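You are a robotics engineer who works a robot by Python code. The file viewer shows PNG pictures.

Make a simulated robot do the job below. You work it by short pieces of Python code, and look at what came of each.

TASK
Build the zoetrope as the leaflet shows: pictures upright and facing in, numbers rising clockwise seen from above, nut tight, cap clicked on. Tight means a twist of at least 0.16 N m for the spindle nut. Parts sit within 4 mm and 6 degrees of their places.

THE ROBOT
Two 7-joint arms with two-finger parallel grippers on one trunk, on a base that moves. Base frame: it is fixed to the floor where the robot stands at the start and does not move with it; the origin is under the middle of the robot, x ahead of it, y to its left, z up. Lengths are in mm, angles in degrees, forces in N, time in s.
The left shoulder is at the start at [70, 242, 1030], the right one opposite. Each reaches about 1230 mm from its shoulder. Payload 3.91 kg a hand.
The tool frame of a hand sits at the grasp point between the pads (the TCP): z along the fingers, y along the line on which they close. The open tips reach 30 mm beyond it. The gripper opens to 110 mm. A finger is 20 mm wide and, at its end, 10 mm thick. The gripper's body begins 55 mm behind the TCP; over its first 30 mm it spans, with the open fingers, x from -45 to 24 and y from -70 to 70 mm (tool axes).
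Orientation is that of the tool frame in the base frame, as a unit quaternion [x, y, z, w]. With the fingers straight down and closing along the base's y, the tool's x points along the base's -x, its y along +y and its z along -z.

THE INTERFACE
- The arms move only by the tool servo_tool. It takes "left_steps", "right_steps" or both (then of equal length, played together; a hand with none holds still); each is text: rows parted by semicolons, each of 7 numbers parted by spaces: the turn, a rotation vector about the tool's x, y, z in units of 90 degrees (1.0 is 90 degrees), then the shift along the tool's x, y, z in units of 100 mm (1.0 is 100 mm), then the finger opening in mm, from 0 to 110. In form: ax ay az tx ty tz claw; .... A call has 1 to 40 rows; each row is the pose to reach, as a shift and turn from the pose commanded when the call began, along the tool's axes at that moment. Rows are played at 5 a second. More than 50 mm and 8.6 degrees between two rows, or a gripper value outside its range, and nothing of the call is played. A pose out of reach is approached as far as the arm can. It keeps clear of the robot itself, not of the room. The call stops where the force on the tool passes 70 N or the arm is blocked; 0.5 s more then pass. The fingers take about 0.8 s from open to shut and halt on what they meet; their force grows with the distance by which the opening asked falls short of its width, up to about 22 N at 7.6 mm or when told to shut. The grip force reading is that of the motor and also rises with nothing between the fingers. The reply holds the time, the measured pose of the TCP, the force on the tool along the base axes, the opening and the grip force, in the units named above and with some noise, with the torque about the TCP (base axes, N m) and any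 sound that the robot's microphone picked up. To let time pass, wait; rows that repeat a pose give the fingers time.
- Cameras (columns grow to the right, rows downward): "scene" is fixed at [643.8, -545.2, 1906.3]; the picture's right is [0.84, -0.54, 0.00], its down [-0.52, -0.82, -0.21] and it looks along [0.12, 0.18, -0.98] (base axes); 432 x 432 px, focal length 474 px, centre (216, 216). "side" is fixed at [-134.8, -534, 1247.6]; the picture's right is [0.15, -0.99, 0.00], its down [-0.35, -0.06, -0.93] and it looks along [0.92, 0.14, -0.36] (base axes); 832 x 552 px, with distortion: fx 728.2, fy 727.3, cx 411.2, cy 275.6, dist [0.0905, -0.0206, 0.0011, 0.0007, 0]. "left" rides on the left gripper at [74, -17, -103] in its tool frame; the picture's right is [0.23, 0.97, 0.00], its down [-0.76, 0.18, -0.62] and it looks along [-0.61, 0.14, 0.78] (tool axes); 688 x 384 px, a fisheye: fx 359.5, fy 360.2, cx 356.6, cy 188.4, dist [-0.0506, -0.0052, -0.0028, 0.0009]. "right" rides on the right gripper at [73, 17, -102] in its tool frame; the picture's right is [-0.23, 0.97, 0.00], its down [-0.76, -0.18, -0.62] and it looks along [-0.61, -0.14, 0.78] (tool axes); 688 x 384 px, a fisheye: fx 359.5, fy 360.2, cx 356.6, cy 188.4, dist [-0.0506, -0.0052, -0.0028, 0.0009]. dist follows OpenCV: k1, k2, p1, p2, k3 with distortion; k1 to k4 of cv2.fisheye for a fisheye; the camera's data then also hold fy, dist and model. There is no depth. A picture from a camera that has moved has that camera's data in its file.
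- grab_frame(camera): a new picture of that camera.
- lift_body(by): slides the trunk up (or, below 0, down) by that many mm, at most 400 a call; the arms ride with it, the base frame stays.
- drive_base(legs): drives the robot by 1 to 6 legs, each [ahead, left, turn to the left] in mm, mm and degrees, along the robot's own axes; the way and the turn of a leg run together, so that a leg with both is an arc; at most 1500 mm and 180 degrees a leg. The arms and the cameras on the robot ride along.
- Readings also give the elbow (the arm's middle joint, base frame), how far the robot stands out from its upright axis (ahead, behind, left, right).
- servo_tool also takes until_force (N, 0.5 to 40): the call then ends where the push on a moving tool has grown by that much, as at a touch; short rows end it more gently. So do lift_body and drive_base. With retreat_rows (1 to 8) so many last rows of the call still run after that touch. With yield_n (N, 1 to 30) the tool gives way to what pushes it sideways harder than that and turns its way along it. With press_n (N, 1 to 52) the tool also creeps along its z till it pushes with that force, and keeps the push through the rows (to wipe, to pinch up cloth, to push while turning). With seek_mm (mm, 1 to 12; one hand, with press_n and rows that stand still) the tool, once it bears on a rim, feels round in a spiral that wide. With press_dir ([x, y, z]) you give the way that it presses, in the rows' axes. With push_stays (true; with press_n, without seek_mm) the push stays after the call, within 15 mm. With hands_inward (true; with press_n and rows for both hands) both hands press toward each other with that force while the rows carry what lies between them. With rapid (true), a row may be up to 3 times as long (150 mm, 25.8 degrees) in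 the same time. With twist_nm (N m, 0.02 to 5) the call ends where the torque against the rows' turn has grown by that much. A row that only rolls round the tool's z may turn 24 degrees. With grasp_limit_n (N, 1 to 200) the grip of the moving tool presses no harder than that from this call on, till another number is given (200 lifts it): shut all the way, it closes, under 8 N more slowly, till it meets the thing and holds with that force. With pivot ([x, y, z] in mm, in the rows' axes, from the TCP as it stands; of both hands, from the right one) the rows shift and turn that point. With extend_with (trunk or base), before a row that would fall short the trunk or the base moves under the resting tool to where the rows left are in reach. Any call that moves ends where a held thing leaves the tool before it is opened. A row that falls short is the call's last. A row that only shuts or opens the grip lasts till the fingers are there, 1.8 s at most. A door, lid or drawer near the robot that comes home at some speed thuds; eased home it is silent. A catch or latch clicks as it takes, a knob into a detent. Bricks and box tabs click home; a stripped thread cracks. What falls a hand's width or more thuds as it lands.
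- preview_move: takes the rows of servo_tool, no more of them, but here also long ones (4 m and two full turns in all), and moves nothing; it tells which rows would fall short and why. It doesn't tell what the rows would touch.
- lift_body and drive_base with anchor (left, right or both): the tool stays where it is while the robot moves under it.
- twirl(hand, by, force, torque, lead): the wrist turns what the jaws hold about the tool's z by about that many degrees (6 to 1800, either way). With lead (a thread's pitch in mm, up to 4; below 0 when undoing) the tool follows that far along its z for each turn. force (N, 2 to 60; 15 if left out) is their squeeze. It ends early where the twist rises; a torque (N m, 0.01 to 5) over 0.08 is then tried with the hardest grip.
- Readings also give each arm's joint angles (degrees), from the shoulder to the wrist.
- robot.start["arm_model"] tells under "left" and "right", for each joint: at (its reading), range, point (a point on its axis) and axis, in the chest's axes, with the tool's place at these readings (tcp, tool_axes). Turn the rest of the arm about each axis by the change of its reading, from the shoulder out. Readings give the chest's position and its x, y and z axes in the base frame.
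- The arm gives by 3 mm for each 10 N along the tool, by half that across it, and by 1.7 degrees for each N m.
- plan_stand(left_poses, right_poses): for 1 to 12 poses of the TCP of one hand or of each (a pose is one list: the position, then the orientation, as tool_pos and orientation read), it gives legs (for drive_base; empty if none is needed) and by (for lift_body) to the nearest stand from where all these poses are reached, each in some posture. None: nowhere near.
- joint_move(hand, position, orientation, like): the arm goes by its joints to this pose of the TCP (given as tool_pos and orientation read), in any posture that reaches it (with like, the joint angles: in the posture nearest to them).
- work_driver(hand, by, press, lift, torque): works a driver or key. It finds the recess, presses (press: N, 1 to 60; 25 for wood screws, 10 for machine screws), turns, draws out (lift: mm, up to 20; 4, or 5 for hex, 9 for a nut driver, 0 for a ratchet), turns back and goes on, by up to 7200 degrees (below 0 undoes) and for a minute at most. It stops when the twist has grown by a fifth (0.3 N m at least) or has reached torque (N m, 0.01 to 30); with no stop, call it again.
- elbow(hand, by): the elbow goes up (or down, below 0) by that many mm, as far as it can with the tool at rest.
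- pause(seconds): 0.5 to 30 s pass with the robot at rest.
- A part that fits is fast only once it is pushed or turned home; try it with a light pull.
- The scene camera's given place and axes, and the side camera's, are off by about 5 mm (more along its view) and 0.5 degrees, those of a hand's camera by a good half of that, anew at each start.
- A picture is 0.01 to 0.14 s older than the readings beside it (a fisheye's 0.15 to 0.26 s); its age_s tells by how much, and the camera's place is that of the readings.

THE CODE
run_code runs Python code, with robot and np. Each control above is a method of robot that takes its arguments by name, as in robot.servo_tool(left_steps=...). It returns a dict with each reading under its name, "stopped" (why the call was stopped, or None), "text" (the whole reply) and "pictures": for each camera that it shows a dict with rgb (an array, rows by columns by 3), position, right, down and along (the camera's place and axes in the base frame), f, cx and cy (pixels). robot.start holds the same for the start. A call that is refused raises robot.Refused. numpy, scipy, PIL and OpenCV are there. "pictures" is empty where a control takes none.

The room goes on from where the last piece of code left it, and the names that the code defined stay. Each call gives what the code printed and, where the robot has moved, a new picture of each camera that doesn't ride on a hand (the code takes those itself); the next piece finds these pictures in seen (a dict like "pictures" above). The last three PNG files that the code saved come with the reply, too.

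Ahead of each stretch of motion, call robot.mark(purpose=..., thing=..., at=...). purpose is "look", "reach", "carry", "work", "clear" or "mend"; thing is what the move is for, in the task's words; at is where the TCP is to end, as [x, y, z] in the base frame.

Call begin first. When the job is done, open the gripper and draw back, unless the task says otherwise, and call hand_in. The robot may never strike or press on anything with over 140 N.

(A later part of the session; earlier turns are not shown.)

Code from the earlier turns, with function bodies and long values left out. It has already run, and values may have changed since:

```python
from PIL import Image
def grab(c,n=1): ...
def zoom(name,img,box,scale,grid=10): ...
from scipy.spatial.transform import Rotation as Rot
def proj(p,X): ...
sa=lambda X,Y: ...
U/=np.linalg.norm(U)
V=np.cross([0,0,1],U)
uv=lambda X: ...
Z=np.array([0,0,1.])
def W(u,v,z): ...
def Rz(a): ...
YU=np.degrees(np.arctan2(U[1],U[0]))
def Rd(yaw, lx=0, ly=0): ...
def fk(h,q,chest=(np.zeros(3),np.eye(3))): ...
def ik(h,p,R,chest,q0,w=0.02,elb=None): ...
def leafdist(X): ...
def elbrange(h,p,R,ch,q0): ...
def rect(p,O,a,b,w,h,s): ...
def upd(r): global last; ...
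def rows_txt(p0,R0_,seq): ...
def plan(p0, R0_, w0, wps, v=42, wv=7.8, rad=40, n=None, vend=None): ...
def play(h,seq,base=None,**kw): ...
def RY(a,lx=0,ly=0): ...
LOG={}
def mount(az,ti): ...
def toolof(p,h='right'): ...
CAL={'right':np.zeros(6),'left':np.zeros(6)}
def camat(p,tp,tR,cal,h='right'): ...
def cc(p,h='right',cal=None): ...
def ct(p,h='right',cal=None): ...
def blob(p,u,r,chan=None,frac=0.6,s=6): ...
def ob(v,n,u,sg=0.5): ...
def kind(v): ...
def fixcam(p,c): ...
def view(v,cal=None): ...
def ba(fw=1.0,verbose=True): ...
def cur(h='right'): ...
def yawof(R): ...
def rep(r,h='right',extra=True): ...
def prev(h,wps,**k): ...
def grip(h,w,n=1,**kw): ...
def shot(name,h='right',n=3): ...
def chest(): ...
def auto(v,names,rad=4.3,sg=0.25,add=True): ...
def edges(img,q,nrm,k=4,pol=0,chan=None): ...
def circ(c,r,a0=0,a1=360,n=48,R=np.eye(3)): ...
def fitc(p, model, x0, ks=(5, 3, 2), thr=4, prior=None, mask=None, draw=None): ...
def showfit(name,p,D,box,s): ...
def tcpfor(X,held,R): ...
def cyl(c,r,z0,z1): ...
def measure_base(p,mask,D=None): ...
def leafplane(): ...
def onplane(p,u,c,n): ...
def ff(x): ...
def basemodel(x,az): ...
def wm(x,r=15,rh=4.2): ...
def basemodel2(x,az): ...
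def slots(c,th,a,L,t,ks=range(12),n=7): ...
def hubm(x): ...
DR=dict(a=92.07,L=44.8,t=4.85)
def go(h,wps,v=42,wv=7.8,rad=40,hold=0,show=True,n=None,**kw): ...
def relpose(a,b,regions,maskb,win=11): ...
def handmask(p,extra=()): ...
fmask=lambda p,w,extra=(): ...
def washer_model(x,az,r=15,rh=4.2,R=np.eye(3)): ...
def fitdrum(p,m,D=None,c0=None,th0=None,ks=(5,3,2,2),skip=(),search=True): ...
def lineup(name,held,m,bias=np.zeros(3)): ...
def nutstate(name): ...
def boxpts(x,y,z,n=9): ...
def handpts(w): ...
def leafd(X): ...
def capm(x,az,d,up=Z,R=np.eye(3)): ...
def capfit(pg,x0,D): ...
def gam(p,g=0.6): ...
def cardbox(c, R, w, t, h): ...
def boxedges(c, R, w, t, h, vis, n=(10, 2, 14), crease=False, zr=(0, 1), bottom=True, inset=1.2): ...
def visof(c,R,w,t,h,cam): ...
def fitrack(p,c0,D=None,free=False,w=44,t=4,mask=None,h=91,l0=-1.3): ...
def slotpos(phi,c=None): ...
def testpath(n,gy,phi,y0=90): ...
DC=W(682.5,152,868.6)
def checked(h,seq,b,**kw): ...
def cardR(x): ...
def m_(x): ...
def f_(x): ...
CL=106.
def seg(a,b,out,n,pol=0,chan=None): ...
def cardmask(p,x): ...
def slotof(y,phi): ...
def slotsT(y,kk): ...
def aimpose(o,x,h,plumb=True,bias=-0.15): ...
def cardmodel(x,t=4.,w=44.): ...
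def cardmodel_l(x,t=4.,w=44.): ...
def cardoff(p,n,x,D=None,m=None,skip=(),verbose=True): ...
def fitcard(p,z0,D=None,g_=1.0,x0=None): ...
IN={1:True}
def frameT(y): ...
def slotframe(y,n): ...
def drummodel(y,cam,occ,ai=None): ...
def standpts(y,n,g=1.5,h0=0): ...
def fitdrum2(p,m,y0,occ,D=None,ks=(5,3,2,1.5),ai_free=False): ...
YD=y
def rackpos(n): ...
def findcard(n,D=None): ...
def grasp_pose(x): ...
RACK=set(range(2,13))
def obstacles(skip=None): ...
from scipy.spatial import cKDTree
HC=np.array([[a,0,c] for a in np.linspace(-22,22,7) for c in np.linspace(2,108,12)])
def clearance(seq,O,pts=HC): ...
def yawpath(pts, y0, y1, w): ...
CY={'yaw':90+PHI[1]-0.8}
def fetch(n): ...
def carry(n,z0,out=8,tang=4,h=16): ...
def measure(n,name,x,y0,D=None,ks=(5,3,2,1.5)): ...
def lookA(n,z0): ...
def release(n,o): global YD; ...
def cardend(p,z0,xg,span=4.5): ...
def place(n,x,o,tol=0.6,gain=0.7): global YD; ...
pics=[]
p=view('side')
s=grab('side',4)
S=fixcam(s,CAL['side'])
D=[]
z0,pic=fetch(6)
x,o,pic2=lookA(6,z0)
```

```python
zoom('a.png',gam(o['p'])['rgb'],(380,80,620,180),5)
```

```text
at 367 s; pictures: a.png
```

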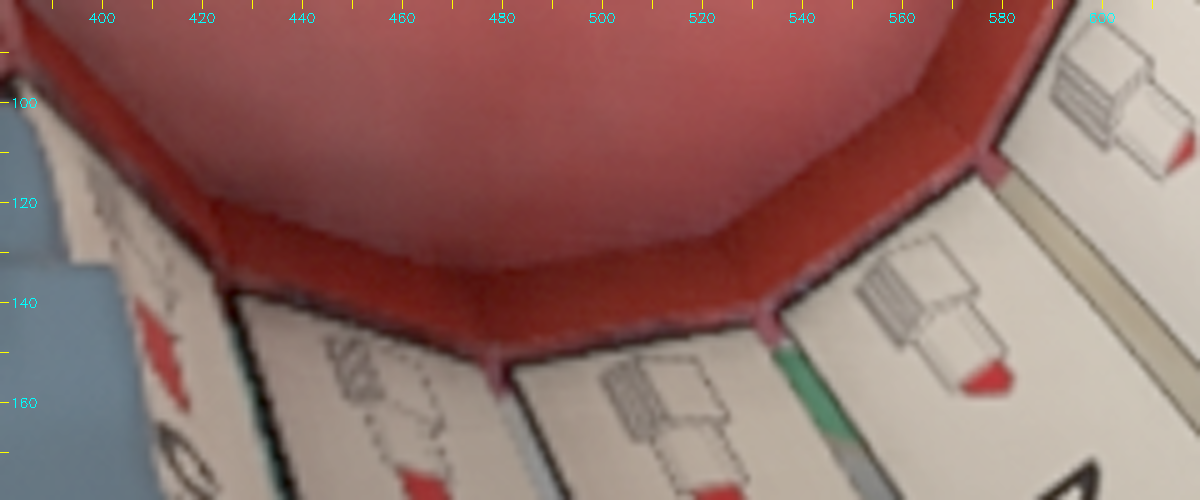

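```python
_dm=drummodel
WF=dict(h=2.0,w=21.0)
def whitemodel(y,cam,occ,h=None,w=None):
    M=[]; h=WF['h'] if h is None else h; w=WF['w'] if w is None else w
    for n in occ:
        if not cam[n]: continue
        o,e,s,up=slotframe(y,n); c=o-e*2+up*h
        M.append(seg(c-s*17,c+s*17,up,7,1,(0,0.5,0.5)))
    return M
for name,occ in (('k4c',(1,2,3)),('k5c',(1,2,3,4)),('k6c',(1,2,3,4,5)),('k4d',(1,2,3)),('k5d',(1,2,3,4)),('k3c',(1,2))):
    p=LOG[name]; xx=np.array([1.5,-0.16,1.8,0,0,0]); m=cardmask(p,xx)
    y,i=fitdrum2(p,m,np.r_[DC,YD[3],(YD[4:6] if name[1] in '56' else [0,0])],occ); pw=cc(p)
    cam={n:(slotframe(y,n)[0]-pw['position'])@slotframe(y,n)[1]>25 for n in range(1,13)}
    out=[]
    for n in occ:
        h,ii=fitc(pw,lambda q:whitemodel(y,cam,(n,),q[0]),[2.0],ks=(3,2),thr=6,mask=m); out.append((n,round(h[0],2),ii[0]))
    print(name,uv(y[:3]),i,out)
```

```text
k4c [683.06 150.51 867.78] (139, 251, 0.16) [(1, np.float64(2.06), 7), (2, np.float64(2.43), 7), (3, np.float64(1.29), 2)]
k5c [681.85 150.   866.97] (120, 236, 0.23) [(1, np.float64(2.81), 7), (2, np.float64(3.19), 7), (3, np.float64(3.61), 7), (4, np.float64(3.47), 1)]
k6c [682.12 150.82 868.86] (86, 221, 0.17) [(1, np.float64(3.0), 7), (2, np.float64(3.28), 7), (3, np.float64(3.29), 7), (4, np.float64(3.43), 7), (5, np.float64(2.25), 1)]
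k4d [683.15 150.09 868.72] (112, 258, 0.18) [(1, np.float64(1.77), 7), (2, np.float64(2.55), 7), (3, np.float64(2.0), 0)]
k5d [683.79 150.63 868.71] (92, 243, 0.2) [(1, np.float64(2.76), 7), (2, np.float64(2.73), 7), (3, np.float64(3.39), 7), (4, np.float64(2.0), 0)]
k3c [682.66 149.91 866.92] (156, 266, 0.17) [(1, np.float64(1.7), 7), (2, np.float64(2.3), 2)]
at 367 s; pictures: none, as the robot has not moved
```

```python
WF['h']=2.8
def drummodel(y,cam,occ,ai=None): return _dm(y,cam,occ,ai)+whitemodel(y,cam,occ)
o2=measure(6,'k6c',x,o['y'])
if abs(o2['rad']-o['rad'])<0.8 and abs(o2['tan']-o['tan'])<1.0:
    o,pic3=place(6,x,o2); Image.fromarray(pic3).save('a.png')
```

```text
k6c: drum [682.16 150.85 869.07] th -0.59 axis [-1.49 -0.79] (115, 256, 0.14) | need rad -7.14 tang -3.70 yaw -0.02 h 14.86 | lean rad -0.22 tang -1.20
k6d: drum [681.8  151.78 867.69] th -0.68 axis [-1.46 -0.56] (91, 256, 0.16) | need rad -1.58 tang -0.63 yaw -0.03 h 4.57 | lean rad -0.06 tang -0.44
k6e: drum [681.55 151.   868.65] th -0.64 axis [-1.54 -0.53] (94, 256, 0.17) | need rad -0.43 tang -0.47 yaw -0.02 h 4.29 | lean rad 0.06 tang -0.39
t=371.2 right uvz=[633.78 230.13 952.68] yaw=-150.64 zax=[1.08 0.47] w=3.3 g=22.3 F=[0.1 0.6 0. ] T=[0.05, 0.03, 0.03] stop=None
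k6f: drum [681.53 151.74 868.  ] th -0.50 axis [-1.79 -0.04] (95, 256, 0.17) | need rad 0.08 tang 0.37 yaw 0.14 h -20.96 | lean rad 0.73 tang -0.40
t=372.1 right uvz=[633.02 231.11 953.06] yaw=-150.67 zax=[1.38 0.33] w=22.4 g=0.1 F=[ 0.4 -0.2 -0.9] T=[-0.02, 0.0, -0.02] stop=None
after: drum [681.23 152.64 869.07] -0.48 [-1.36 -0.48] (92, 236, 0.17)
at 372 s; pictures: scene, side, a.png
```

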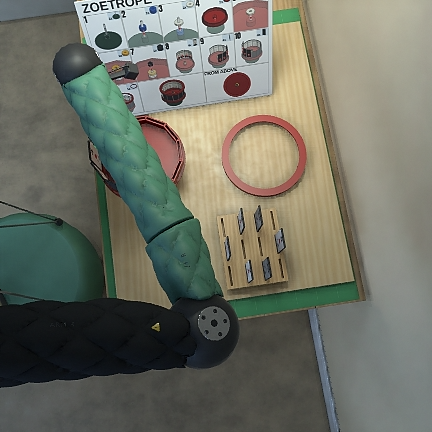

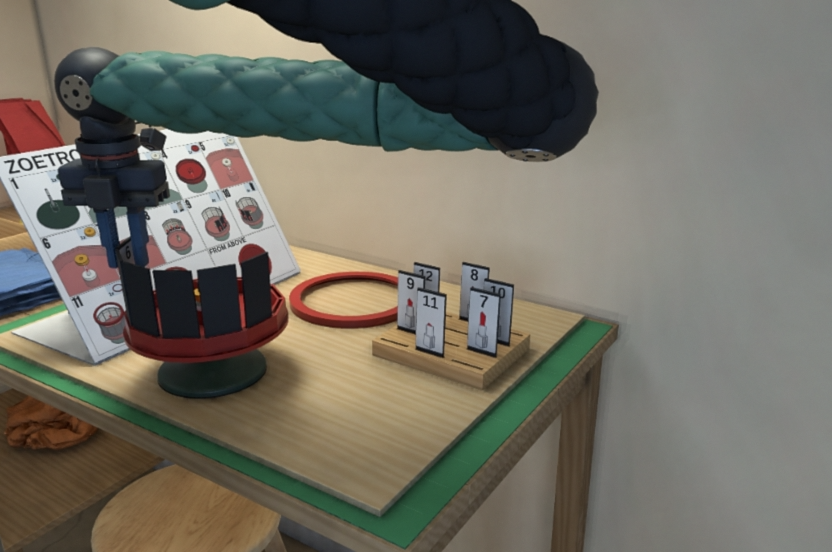

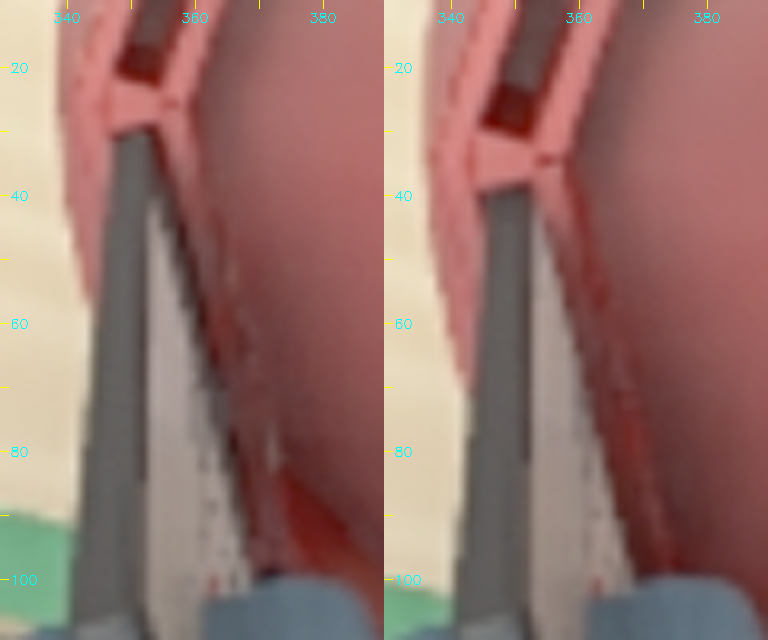

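```python
z0,pic=fetch(7); Image.fromarray(pic).save('a.png')
carry(7,z0); x,o,pic2=lookA(7,z0); Image.fromarray(pic2).save('b.png')
Image.fromarray(gam(o['p'])['rgb']).save('c.png')
```

```text
t=377.6 right uvz=[ 889.39 -146.52  931.34] yaw=89.52 zax=[-0.08  0.28] w=22.4 g=0.0 F=[0.4 0.2 0.6] T=[0.0, -0.05, 0.01] stop=None
card 7 top vs plan [ 1.63 -0.21  0.19] yaw,lean [-0.78 -1.9 ] (37, 40, 0.14)
t=379.4 right uvz=[ 885.76 -145.45  886.46] yaw=89.60 zax=[ 0.05 -0.28] w=3.4 g=21.5 F=[0.5 0.3 0.5] T=[0.02, 0.01, 0.02] stop=None
transit 1018 clearance 24.3 rows 24
t=385.2 right uvz=[684.78 249.51 993.32] yaw=179.70 zax=[0.61 0.33] w=3.4 g=22.1 F=[ 0.3  0.7 -0.1] T=[-0.03, 0.01, 0.04] stop=None
   q [ 66.  32. -82. 116.  68. -94. -74.] elbow [ 776. -247. 1166.] chest z 1356.9
card end -0.05000000000001331 (array([60., 52., 48.]), array([194., 178., 146.])) z0 1.78
k7c: drum [682.35 149.65 868.28] th -0.39 axis [-1.41 -0.14] (99, 248, 0.13) | need rad -8.64 tang -3.26 yaw -0.10 h 16.93 | lean rad 0.18 tang -0.79
at 385 s; pictures: scene, side, a.png, b.png, c.png
```

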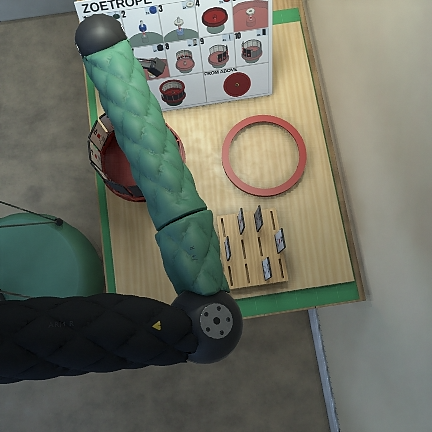

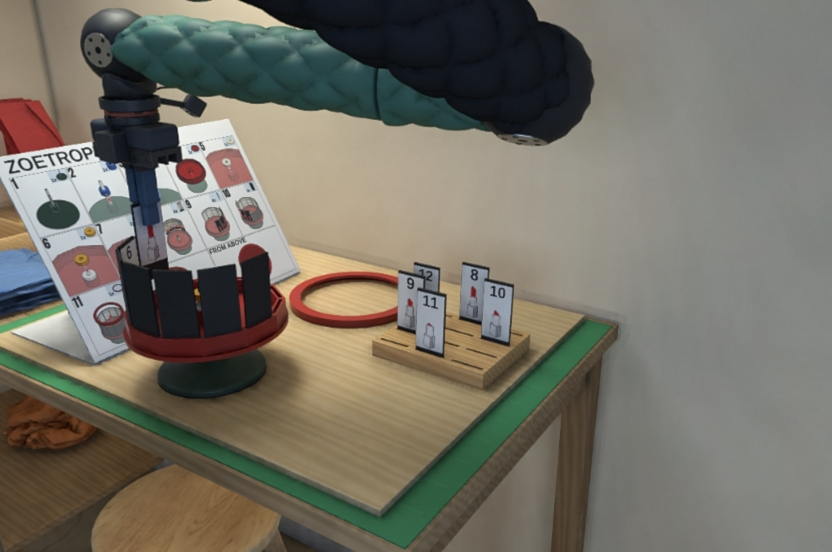

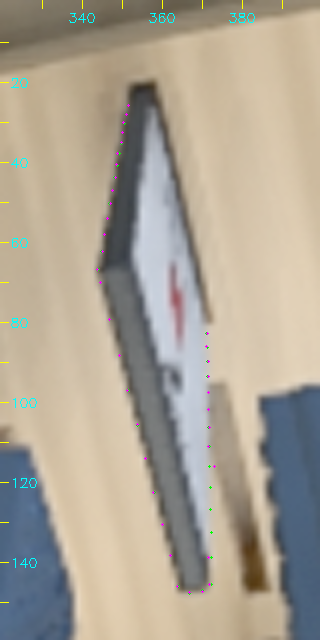

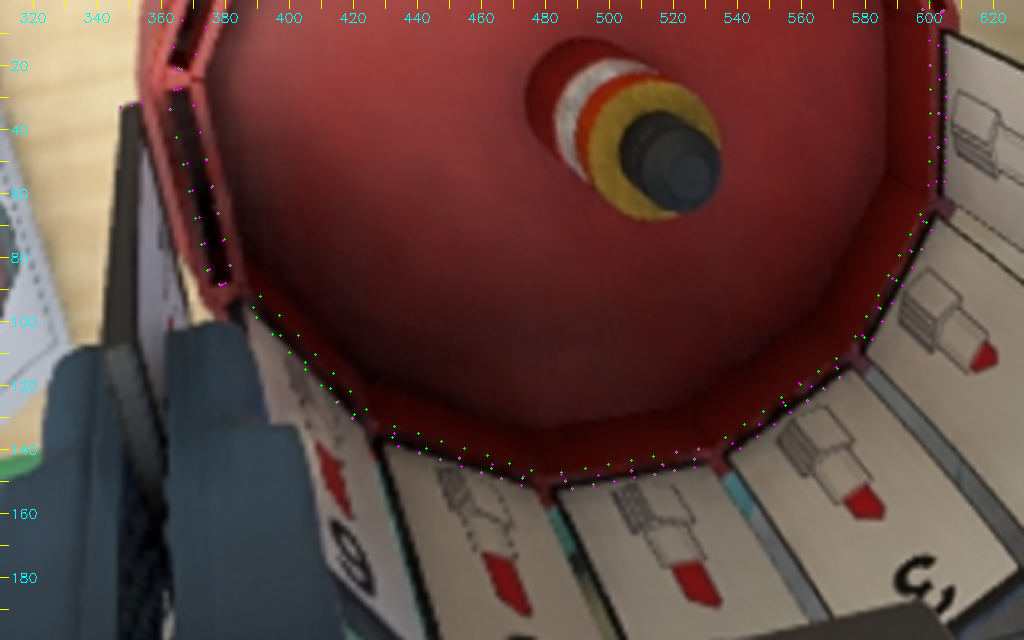

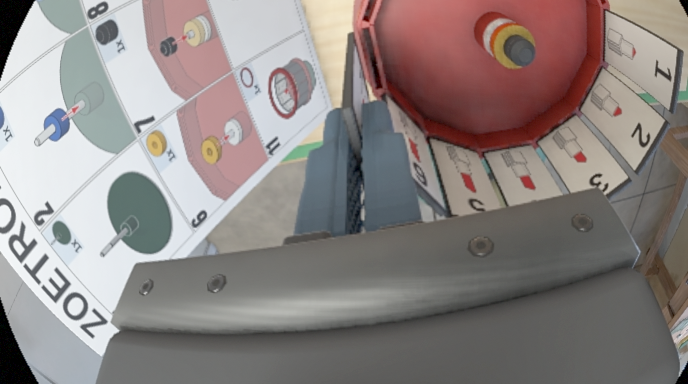

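```python
o,pic3=place(7,x,o); Image.fromarray(pic3).save('a.png')
p=grab('right',6); LOG['leaf11']=p; zoom('b.png',p['rgb'],(215,40,345,150),8)
```

```text
k7d: drum [682.13 151.69 866.53] th -0.39 axis [-1.37 -0.33] (81, 248, 0.13) | need rad 0.44 tang -0.18 yaw -0.07 h 4.37 | lean rad -0.06 tang -0.68
t=389.5 right uvz=[682.3  241.94 954.58] yaw=179.68 zax=[0.76 0.49] w=3.4 g=22.0 F=[-0.5  1.6  0. ] T=[0.04, -0.08, 0.02] stop=None
k7f: drum [683.96 150.12 868.33] th -1.57 axis [-0.35 -0.71] (80, 248, 0.22) | need rad -0.51 tang 2.95 yaw -1.26 h -22.66 | lean rad -0.21 tang 0.42
t=390.1 right uvz=[681.67 240.85 953.79] yaw=179.71 zax=[0.74 0.41] w=22.3 g=0.1 F=[-0.2  0.   0.3] T=[-0.03, 0.0, 0.02] stop=None
after: drum [682.61 149.79 867.67] -1.09 [-0.57 -0.46] (76, 235, 0.17)
at 391 s; pictures: scene, side, a.png, b.png
```

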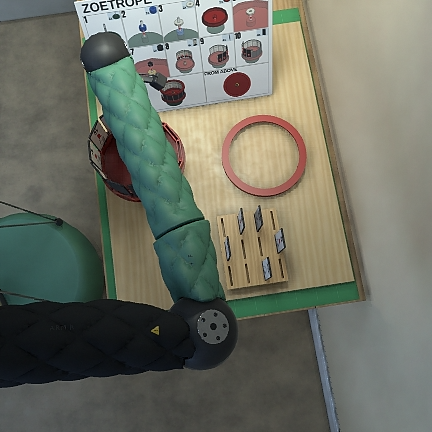

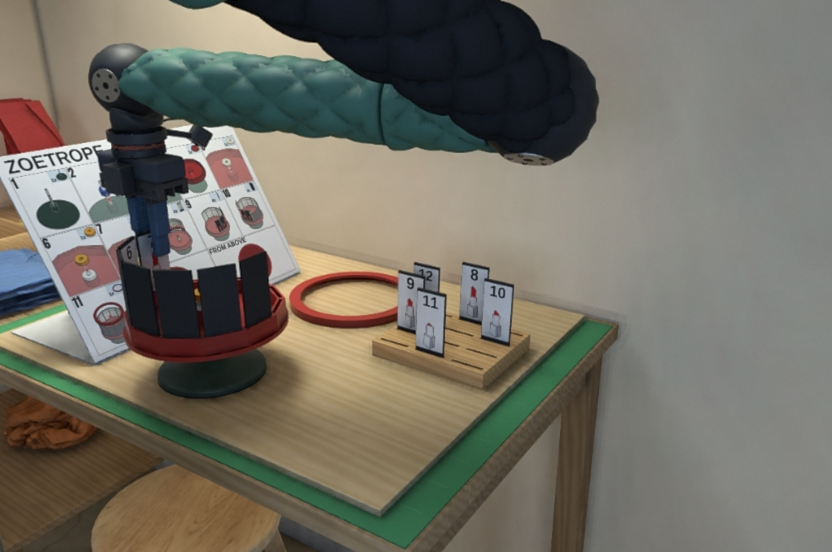

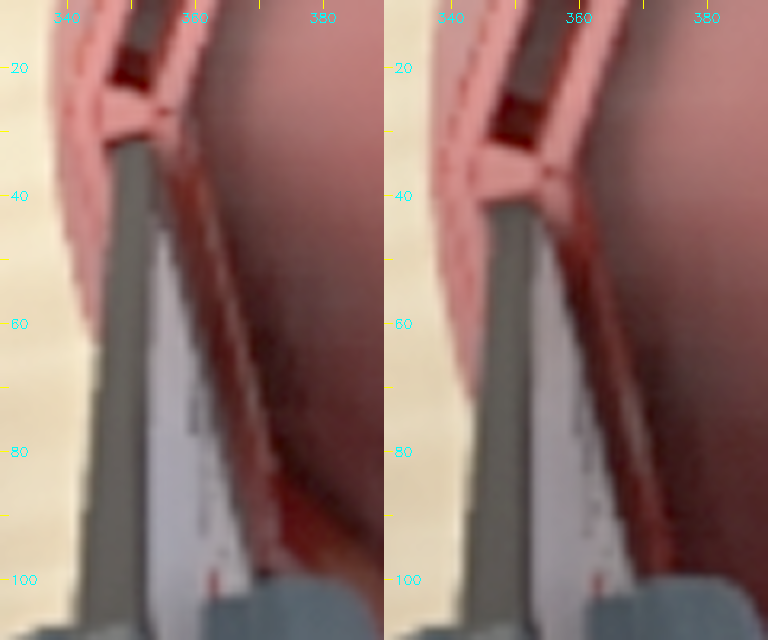

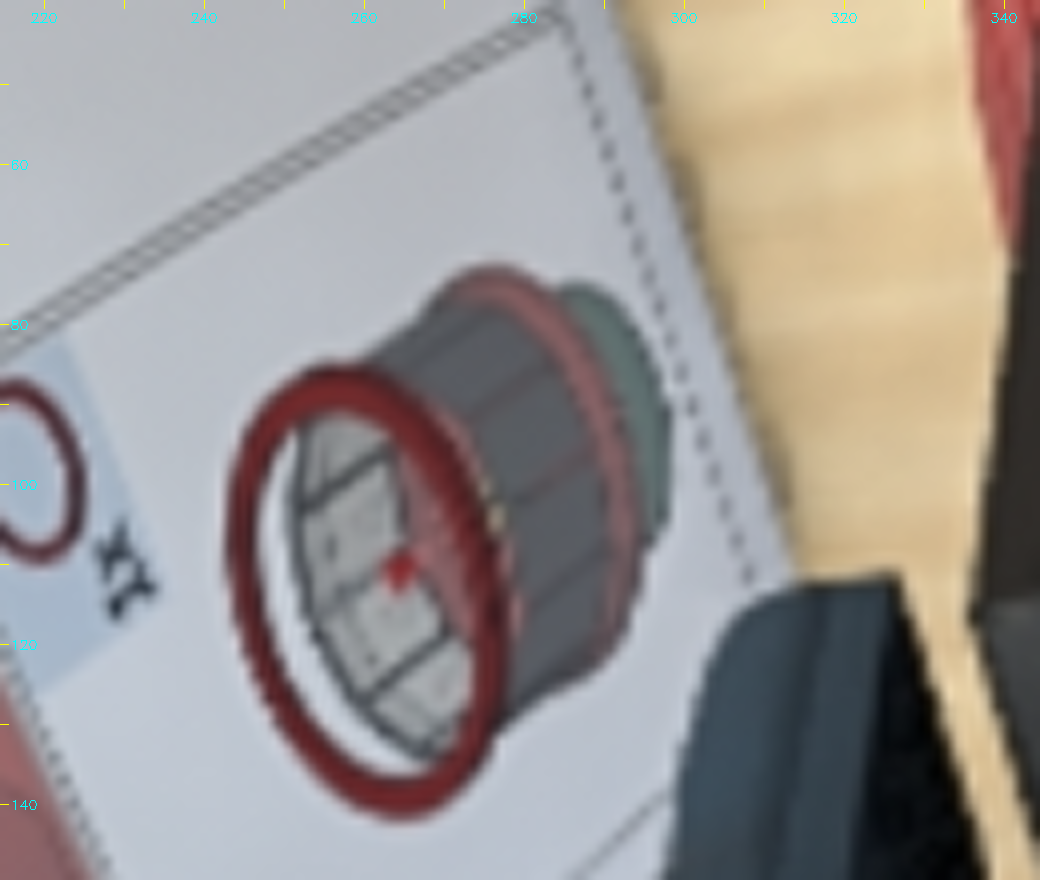

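```python
def sidemodel(y,cam,occ,w=None,sgs=(-1,1)):
    M=[]; w=WF['w'] if w is None else w
    for n in occ:
        if not cam[n]: continue
        o,e,s,up=slotframe(y,n)
        for sg in sgs:
            c=o-e*2+s*sg*w; M.append(seg(c+up*6,c+up*22,-s*sg,4,1,(0,0.5,0.5)))
    return M
for name,occ in (('k5c',(1,2,3,4)),('k6c',(1,2,3,4,5)),('k7c',(1,2,3,4,5,6))):
    p=LOG[name]; xx=np.array([1.0,-0.16,1.8,0,0,0]); m=cardmask(p,xx)
    y,i=fitdrum2(p,m,np.r_[DC,YU-0.5,Rot.from_rotvec(np.cross(Z,Z-U*0.024-V*0.008)).as_rotvec(degrees=True)[:2]],occ); pw=cc(p)
    cam={n:(slotframe(y,n)[0]-pw['position'])@slotframe(y,n)[1]>25 for n in range(1,13)}
    out=[]
    for n in occ:
        row=[]
        for sg in(-1,1):
            h,ii=fitc(pw,lambda q:sidemodel(y,cam,(n,),q[0],(sg,)),[21.5],ks=(3,2),thr=5,mask=m); row.append((round(float(h[0]),2),ii[0]))
        out.append((n,row))
    print(name,uv(y[:3]),i); [print('  ',q) for q in out]
```

```text
k5c [681.92 150.1  867.45] (142, 264, 0.2)
   (1, [(20.74, 4), (20.77, 4)])
   (2, [(20.15, 4), (21.8, 4)])
   (3, [(20.54, 4), (21.69, 4)])
   (4, [(21.6, 4), (21.5, 0)])
k6c [682.16 150.85 869.07] (115, 256, 0.14)
   (1, [(21.12, 4), (20.4, 4)])
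   (2, [(20.53, 4), (21.25, 4)])
   (3, [(20.91, 4), (21.12, 4)])
   (4, [(20.85, 4), (21.26, 4)])
   (5, [(22.32, 4), (21.5, 0)])
k7c [682.35 149.65 868.28] (99, 248, 0.13)
   (1, [(21.55, 4), (19.74, 4)])
   (2, [(20.57, 4), (20.77, 4)])
   (3, [(20.85, 4), (20.61, 4)])
   (4, [(20.8, 4), (20.88, 4)])
   (5, [(20.98, 4), (21.11, 4)])
   (6, [(23.67, 4), (21.5, 0)])
at 391 s; pictures: none, as the robot has not moved
```

```python
WF['w']=20.9
def drummodel(y,cam,occ,ai=None):
    far=[k for k in occ if (k+1) in occ]      # the newest card is seen too edge-on
    return _dm(y,cam,occ,ai)+whitemodel(y,cam,occ)+sidemodel(y,cam,far)
def remeasure(n,name,x,y0,occ,D=None,ks=(5,3,2,1.5)):
    p=LOG[name]; y,i=fitdrum2(p,cardmask(p,x),y0,occ,D,ks=ks)
    tp,tR=toolof(p); b=tp+tR@(x[:3]+cardR(x)@[0,0,CL]); Rc=tR@cardR(x); s,e,tg,up=slotframe(y,n); d=s-b
    print(f'{name}: drum {uv(y[:3])} th {y[3]-YU:.2f} axis {np.degrees(uv(up)[:2])} {i} | need rad {d@e:.2f} tang {d@tg:.2f} h {-d@up:.2f}'); return y
y=np.r_[DC,YU-0.5,Rot.from_rotvec(np.cross(Z,Z-U*0.024-V*0.008)).as_rotvec(degrees=True)[:2]]
for nm in('k7c','k7d','k7f'):
    D=[]; y=remeasure(7,nm,x,y,(1,2,3,4,5,6),D)
Image.fromarray(showfit(None,gam(LOG['k7f']),D,(310,0,630,200),3.5)).save('a.png')
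y,i=fitdrum2(LOG['k7g'],fmask(LOG['k7g'],22),y,tuple(IN)); print(uv(y[:3]),y[3]-YU,np.degrees(uv(frameT(y)@Z)[:2]),i); YD=np.r_[DC,y[3:]]
```

```text
k7c: drum [682.44 149.69 868.38] th -0.37 axis [-1.39 -0.16] (139, 288, 0.18) | need rad -8.61 tang -3.20 h 16.80
k7d: drum [682.07 151.83 866.38] th -0.40 axis [-1.37 -0.1 ] (120, 288, 0.14) | need rad 0.60 tang -0.24 h 4.88
k7f: drum [683.44 150.54 868.04] th -1.08 axis [-0.61 -0.18] (121, 288, 0.25) | need rad -0.32 tang 1.72 h -21.52
[681.89 150.45 867.49] -0.29269535548150927 [-1.05  0.16] (119, 276, 0.23)
at 391 s; pictures: a.png
```

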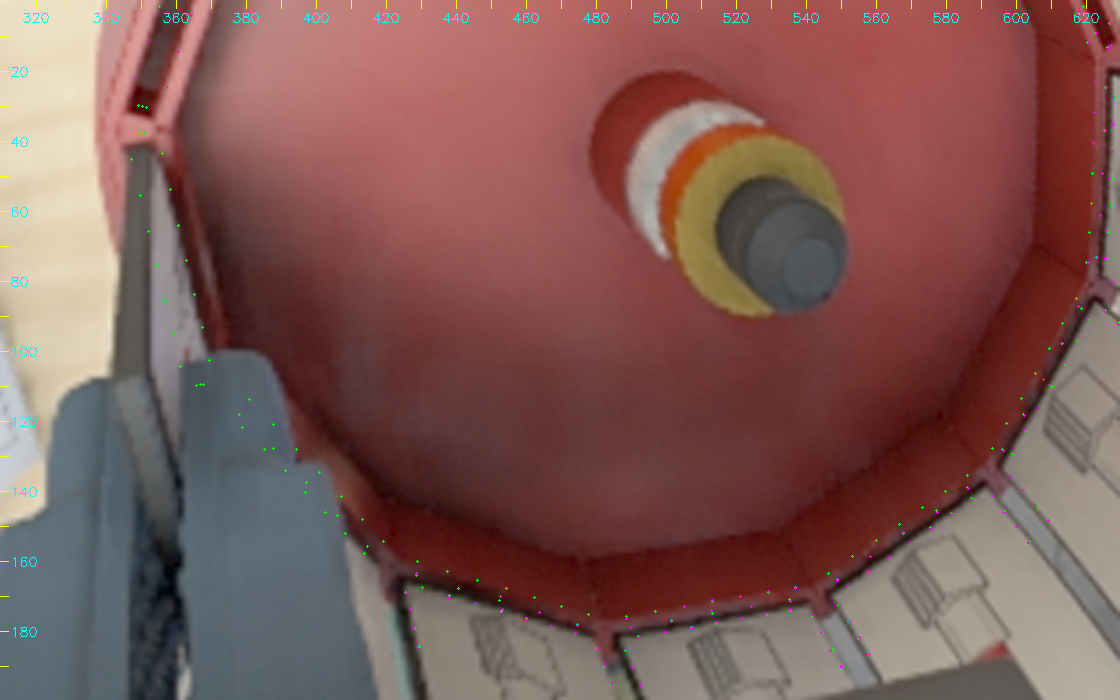

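```python
D=[]; y=remeasure(7,'k7d',x,YD,(1,2,3,4,5,6),D)
m=cardmask(LOG['k7d'],x); p=dict(gam(LOG['k7d'])); im=p['rgb'].copy(); im[m==0]=(im[m==0]*0.75+np.array([0,0,60])).astype(np.uint8); p['rgb']=im
Image.fromarray(showfit(None,p,D,(325,0,405,110),8)).save('a.png')
```

```text
k7d: drum [682.07 151.83 866.37] th -0.40 axis [-1.37 -0.09] (120, 288, 0.14) | need rad 0.60 tang -0.25 h 4.90
at 391 s; pictures: a.png
```

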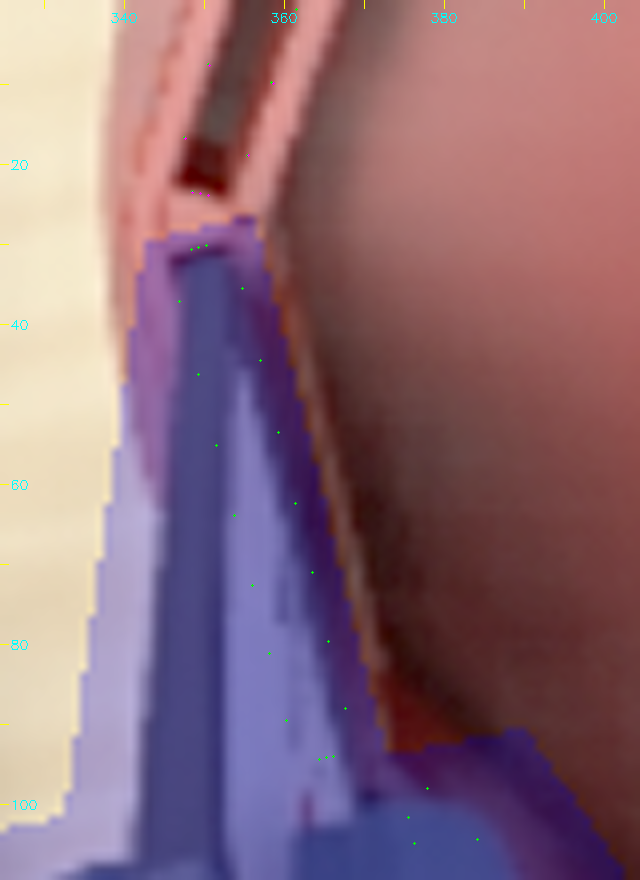

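```python
z0,pic=fetch(8); Image.fromarray(pic).save('a.png')
carry(8,z0); x,o,pic2=lookA(8,z0); Image.fromarray(pic2).save('b.png')
Image.fromarray(gam(o['p'])['rgb']).save('c.png')
```

```text
t=395.1 right uvz=[968.84 -86.61 931.91] yaw=89.45 zax=[0.24 0.11] w=22.3 g=0.1 F=[ 0.6 -0.8  0.5] T=[0.03, 0.03, 0.02] stop=None
card 8 top vs plan [-1.82 -1.82  0.08] yaw,lean [-0.71 -1.81] (29, 40, 0.14)
t=397.2 right uvz=[963.89 -91.46 887.44] yaw=90.01 zax=[0.04 0.02] w=3.3 g=21.8 F=[1.1 0.2 0.4] T=[-0.05, -0.11, -0.01] stop=None
transit 1018 clearance 31.0 rows 21
t=402.7 right uvz=[736.27 239.41 993.31] yaw=149.22 zax=[ 0.16 -0.15] w=3.2 g=21.7 F=[ 0.3 -0.2 -0.3] T=[-0.02, -0.01, -0.01] stop=None
   q [ 65.  33. -79. 112.  69. -94. -50.] elbow [ 770. -265. 1162.] chest z 1357.4
card end -0.5000000000000118 (array([52., 44., 36.]), array([197., 181., 151.])) z0 2.22
k8c: drum [681.73 149.86 867.43] th -0.28 axis [-0.79  0.19] (159, 288, 0.16) | need rad -12.91 tang -2.08 yaw 0.50 h 17.21 | lean rad -0.29 tang -0.57
at 403 s; pictures: scene, side, a.png, b.png, c.png
```

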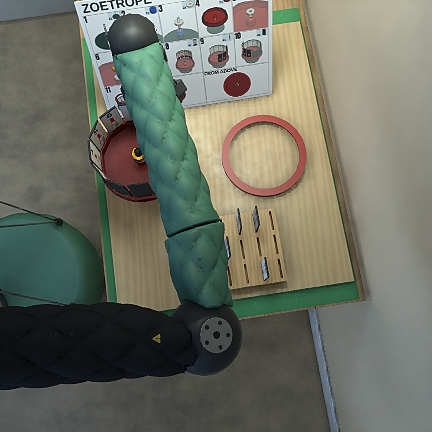

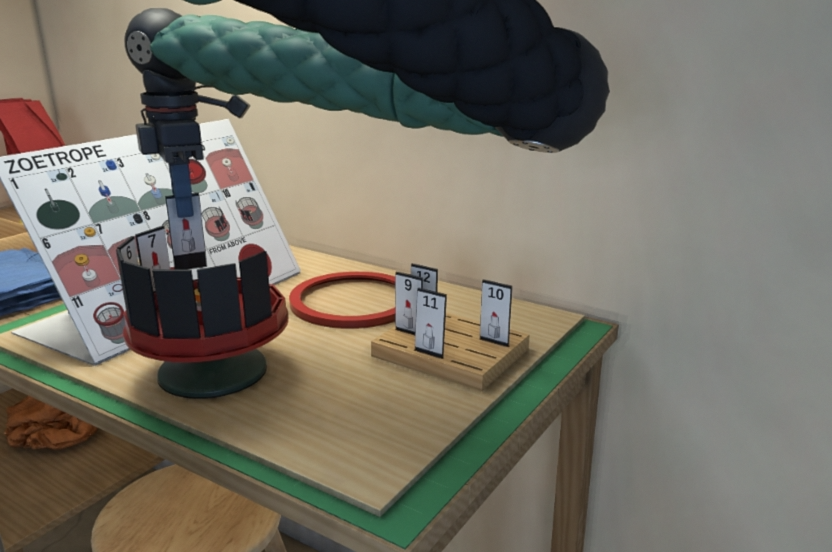

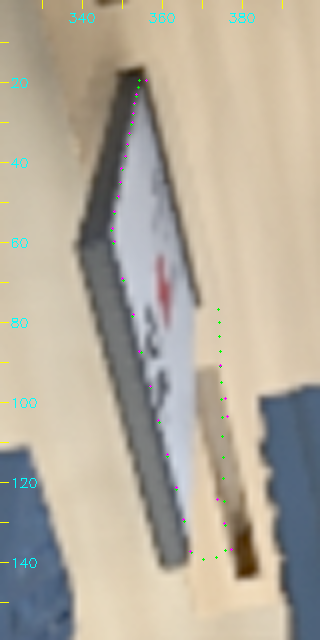

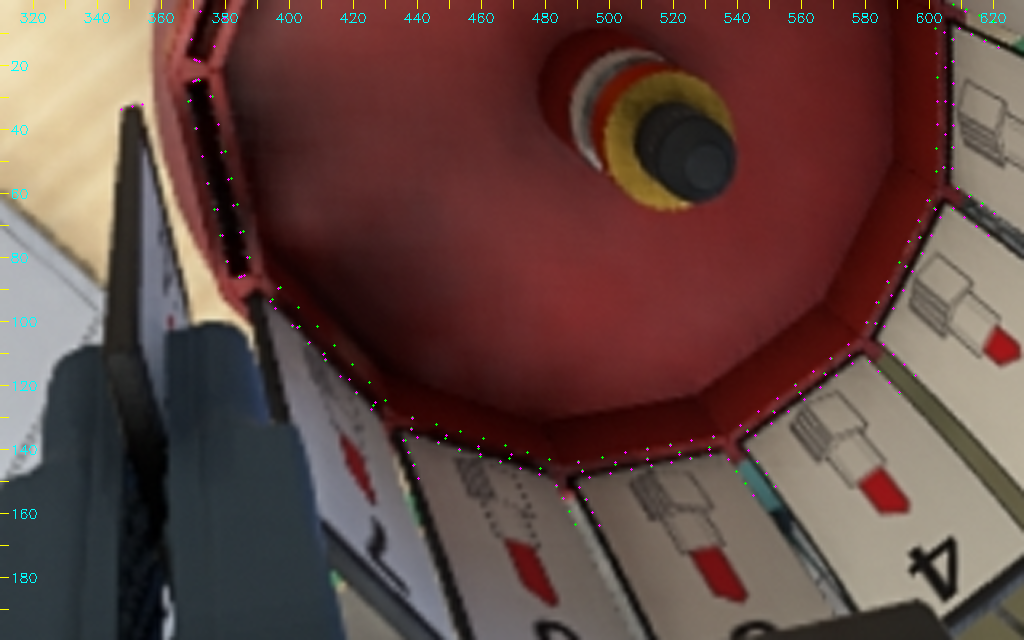

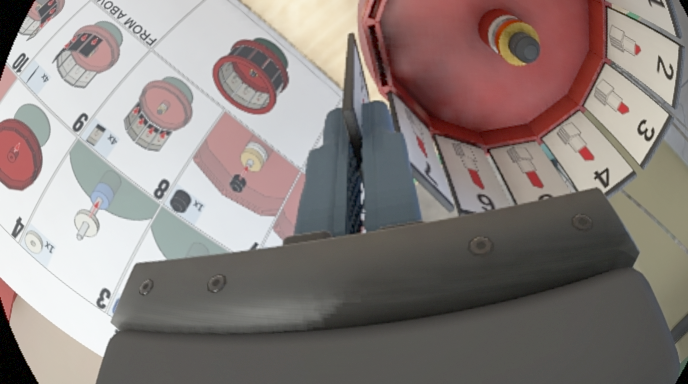

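```python
o,pic3=place(8,x,o); Image.fromarray(pic3).save('a.png')
```

```text
k8d: drum [681.17 152.35 867.54] th -0.16 axis [-0.73  0.09] (129, 288, 0.17) | need rad 0.94 tang -0.89 yaw 0.04 h 4.47 | lean rad -0.34 tang -0.54
k8e: drum [683.18 149.78 868.3 ] th -0.26 axis [-0.67  0.19] (126, 288, 0.18) | need rad 0.43 tang 0.05 yaw 0.02 h 3.71 | lean rad -0.30 tang -0.32
t=407.8 right uvz=[729.28 230.2  954.61] yaw=149.69 zax=[0.32 0.13] w=3.2 g=21.8 F=[0.5 2.  2.1] T=[0.08, -0.13, -0.04] stop=None
k8f: drum [683.37 151.52 866.73] th -0.51 axis [0.42 0.28] (132, 288, 0.21) | need rad 0.14 tang 0.42 yaw -0.20 h -19.61 | lean rad 0.73 tang 0.42
t=408.8 right uvz=[727.76 230.03 954.95] yaw=150.19 zax=[0.08 0.03] w=22.2 g=0.1 F=[-0.1  0.3 -0.4] T=[-0.03, -0.04, -0.03] stop=None
after: drum [680.91 151.58 868.08] -0.25 [-0.17  0.17] (122, 276, 0.14)
at 409 s; pictures: scene, side, a.png
```

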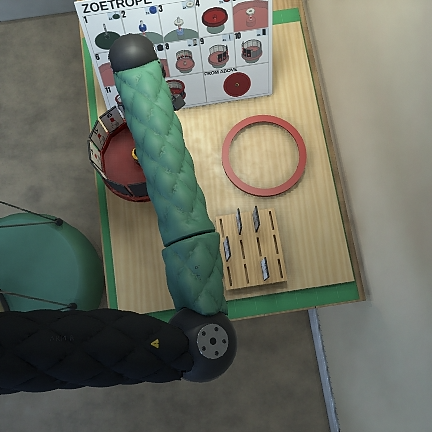

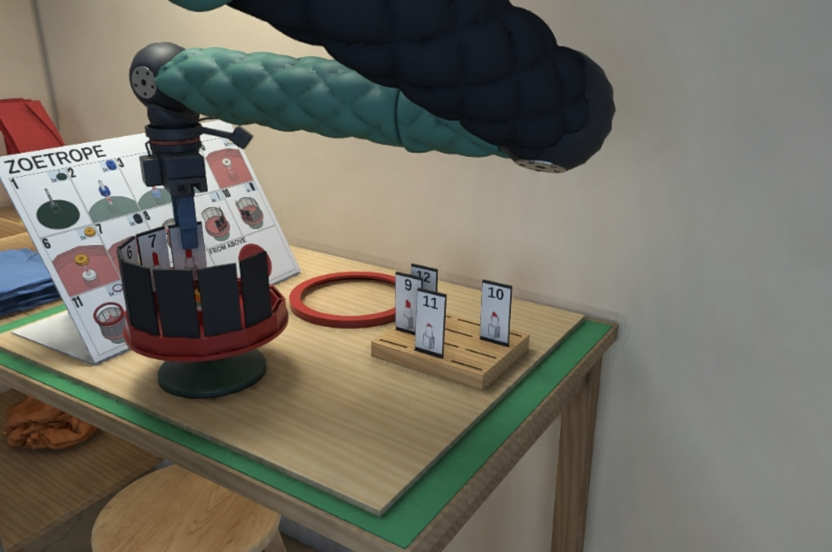

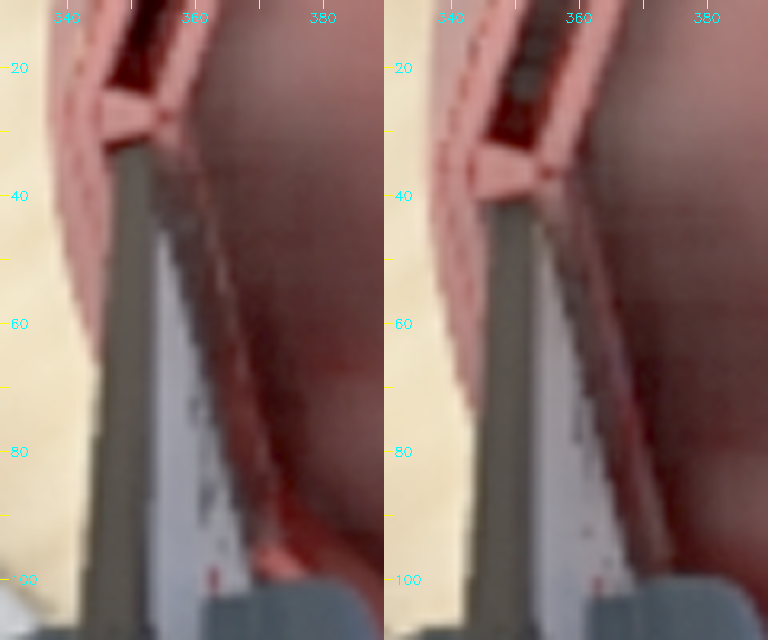

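```python
sc=fixcam(grab('scene',8),CAL['scene']); sd=fixcam(grab('side',6),CAL['side']); sc0=view('scene'); sd0=view('side')
ptsw=np.array([rackpos(n)+V*a for n in(9,10,11,12) for a in(-22,22)])
a=np.hstack([showfit(None,gam(q),[(proj(q,ptsw),np.zeros((0,2)))],(205,195,300,300),6) for q in(sc0,sc)])
b=np.vstack([showfit(None,gam(q),[(proj(q,ptsw),np.zeros((0,2)))],(360,255,540,395),4) for q in(sd0,sd)])
Image.fromarray(a).save('a.png'); Image.fromarray(b).save('b.png')
```

```text
at 409 s; pictures: a.png, b.png
```

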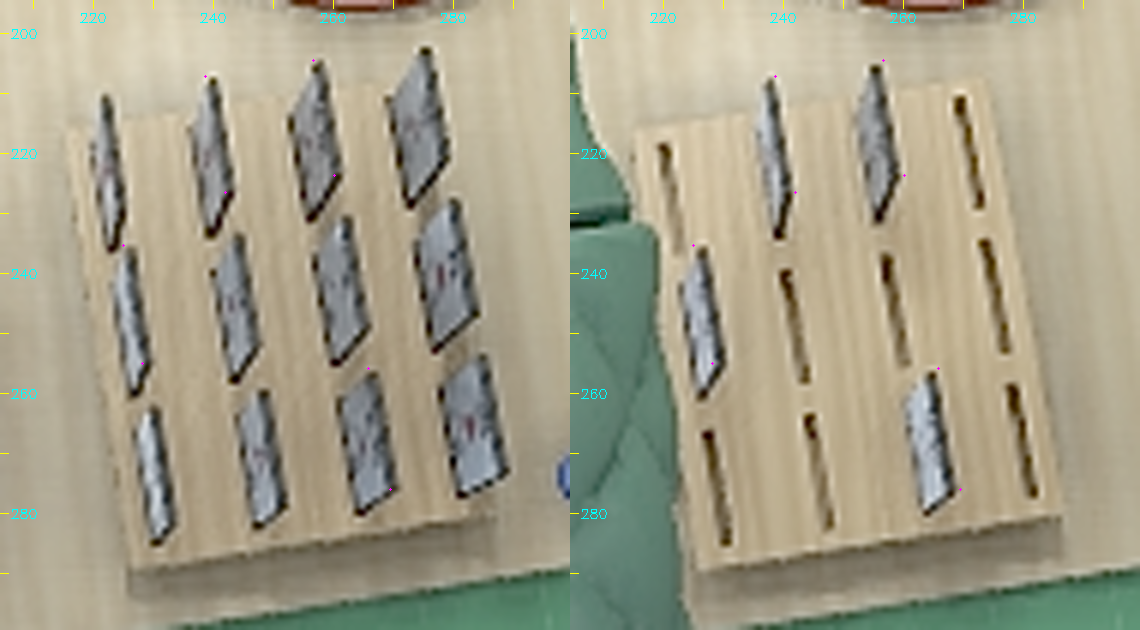

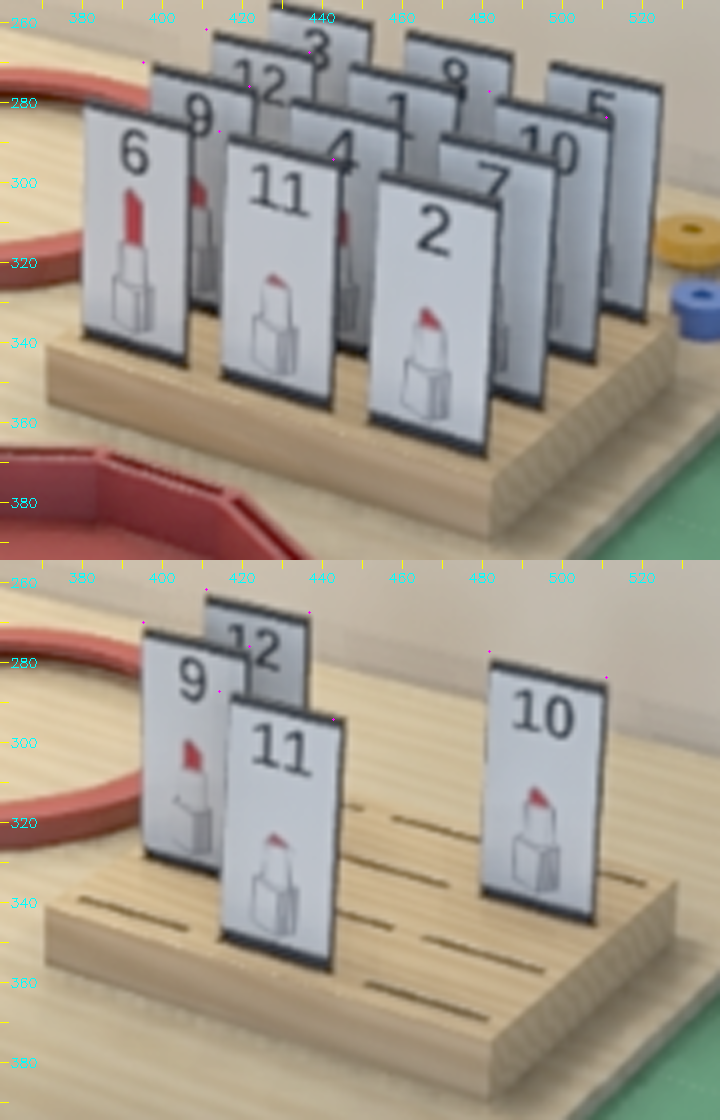

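```python
def bestcard(p,n,D=None):
    m=fmask(p,22); g=gam(p); C=[]
    for du,l0 in((0,-1.7),(-2.7,0),(-5.4,1.7)):
        for eu in(-1.5,1.5):
            for ev in(-1.5,1.5):
                d=[]; x,i=fitrack(g,rackpos(n)+U*(du+eu)+V*ev,d,mask=m,l0=l0,w=43.2,h=93)
                T,Q=d[0]; good=(cKDTree(Q).query(T)[0]<0.6).sum() if len(T) else 0
                C.append((good-3*(i[2] or 1),x,i,d,good))
    C.sort(key=lambda c:-c[0]); _,x,i,d,good=C[0]
    if D is not None: D+=d
    print('card',n,'top vs plan',uv(x[:3]-rackpos(n)),'yaw,lean',x[3:],i,'good',good,'| others',[(int(c[4]),uv(c[1][:3]-rackpos(n))[:2].round(1).tolist()) for c in C[1:12:2]])
    return x,(int(good),i[1],i[2])
ims=[]
for n in(8,7,5):
    D=[]; bestcard(LOG[f'k{n}a'],n,D); ims.append(showfit(None,gam(LOG[f'k{n}a']),D,(320,0,400,160),4))
Image.fromarray(np.hstack(ims)).save('a.png')
def findcard(n,D=None): return bestcard(shot(f'k{n}a'),n,D)
def fetch(n):
    b=cur(); tp,tR=b; g=rackpos(n)-U*2
    robot.mark(purpose='reach',thing=f'picture card {n}',at=list(g+Z*2))
    wps=yawpath([np.r_[tp[:2],1012],np.r_[g[:2],1000]],CY['yaw'],89.7,22)+[(g+Z*48,RY(89.7),22)]
    wps[0]=(wps[0][0],tR,22)
    seq=plan(tp,tR,22,wps,rad=22); seq+=[seq[-1]]
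    print('clearance',round(clearance([q for q in seq if q[0][2]>1000],obstacles(n),HC[HC[:,2]<32]),1))
    r=checked('right',seq,b); rep(r,extra=False)
    return fetch2(n)
def fetch2(n):
    D=[]; g=rackpos(n)-U*2
    x,i=findcard(n,D); pic=showfit(None,gam(LOG[f'k{n}a']),D,(320,0,400,160),4)
    if i[0]<28 or i[2]>0.45 or np.linalg.norm(x[:3]-g)>7: Image.fromarray(pic).save('a.png'); raise RuntimeError('card not as expected')
    g,R=grasp_pose(x)
    r=go('right',[(g+Z*30,R,22),(g,R,22)],v=18,rad=10,show=False); za=cur()[0][2]
    r=grip('right',0); RACK.discard(n)
    if not 2<r['right_width']<5: raise RuntimeError('grip width')
    z0=(1.8+((za+cur()[0][2])/2-884))/2; p=shot(f'k{n}b')
    return z0,pic
```

```text
card 8 top vs plan [ 2.5  -1.05 -0.31] yaw,lean [-0.97 -1.95] (38, 40, 0.14) good 35 | others [(35, [2.5, -1.0]), (24, [-1.8, -1.7]), (24, [-1.8, -1.7]), (19, [-7.9, -1.3]), (19, [-1.7, -0.2]), (16, [-2.9, -4.9])]
card 7 top vs plan [ 1.63 -0.21  0.19] yaw,lean [-0.78 -1.9 ] (37, 40, 0.13) good 34 | others [(34, [1.6, -0.2]), (22, [-2.7, -1.2]), (22, [-2.7, -1.2]), (17, [-2.7, -1.1]), (2, [-2.7, 0.8]), (1, [-2.6, -1.4])]
card 5 top vs plan [-1.03 -0.1  -0.56] yaw,lean [-0.54 -1.82] (36, 40, 0.14) good 35 | others [(33, [-1.0, 0.5]), (32, [-1.0, 0.5]), (20, [-5.3, -1.1]), (6, [-7.0, -11.0]), (3, [-5.3, 3.6]), (0, [-5.4, 3.7])]
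at 409 s; pictures: a.png
```

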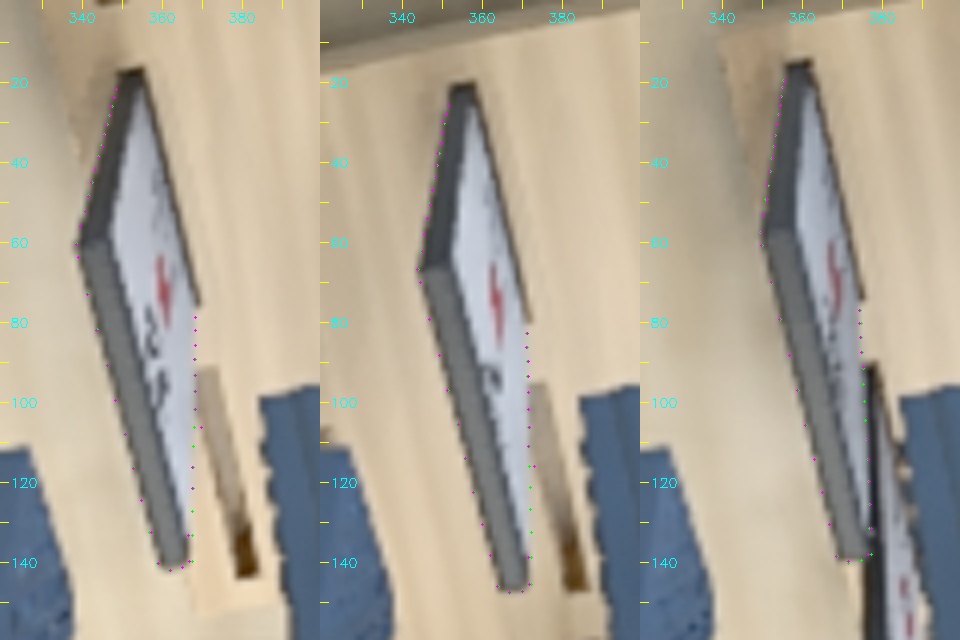

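```python
z0,pic=fetch(9); Image.fromarray(pic).save('a.png')
carry(9,z0); x,o,pic2=lookA(9,z0); Image.fromarray(pic2).save('b.png')
Image.fromarray(gam(o['p'])['rgb']).save('c.png')
```

```text
clearance 30.9
t=412.8 right uvz=[887.14 -29.11 933.68] yaw=89.62 zax=[ 0.07 -0.11] w=22.2 g=0.2 F=[-0.5  0.2  0.2] T=[-0.01, 0.0, -0.01] stop=None
card 9 top vs plan [-2.9  -1.55 -0.17] yaw,lean [-0.71  0.1 ] (36, 40, 0.18) good 33 | others [(33, [-2.9, -1.6]), (33, [-2.9, -1.6]), (32, [-2.9, -1.6]), (29, [-2.9, -1.6]), (17, [0.2, 1.8]), (2, [-7.0, 16.4])]
t=415.0 right uvz=[885.78 -29.92 885.96] yaw=89.63 zax=[-0.08 -0.25] w=3.4 g=21.9 F=[-1.7 -0.9  0.7] T=[0.0, 0.05, -0.01] stop=None
transit 1018 clearance 41.1 rows 18
t=419.7 right uvz=[769.7  198.37 992.01] yaw=119.65 zax=[0.08 0.35] w=3.4 g=22.0 F=[-0.1  0.5 -0.5] T=[-0.02, 0.01, -0.02] stop=None
   q [ 62.  38. -75. 112.  68. -95. -26.] elbow [ 762. -310. 1156.] chest z 1356.2
card end -0.5000000000000118 (array([48., 38., 33.]), array([194., 174., 150.])) z0 1.66
k9c: drum [682.35 151.18 867.2 ] th -0.21 axis [-0.28  0.05] (149, 288, 0.21) | need rad -7.86 tang -1.51 yaw 0.14 h 16.77 | lean rad 0.02 tang -0.44
at 420 s; pictures: scene, side, a.png, b.png, c.png
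```

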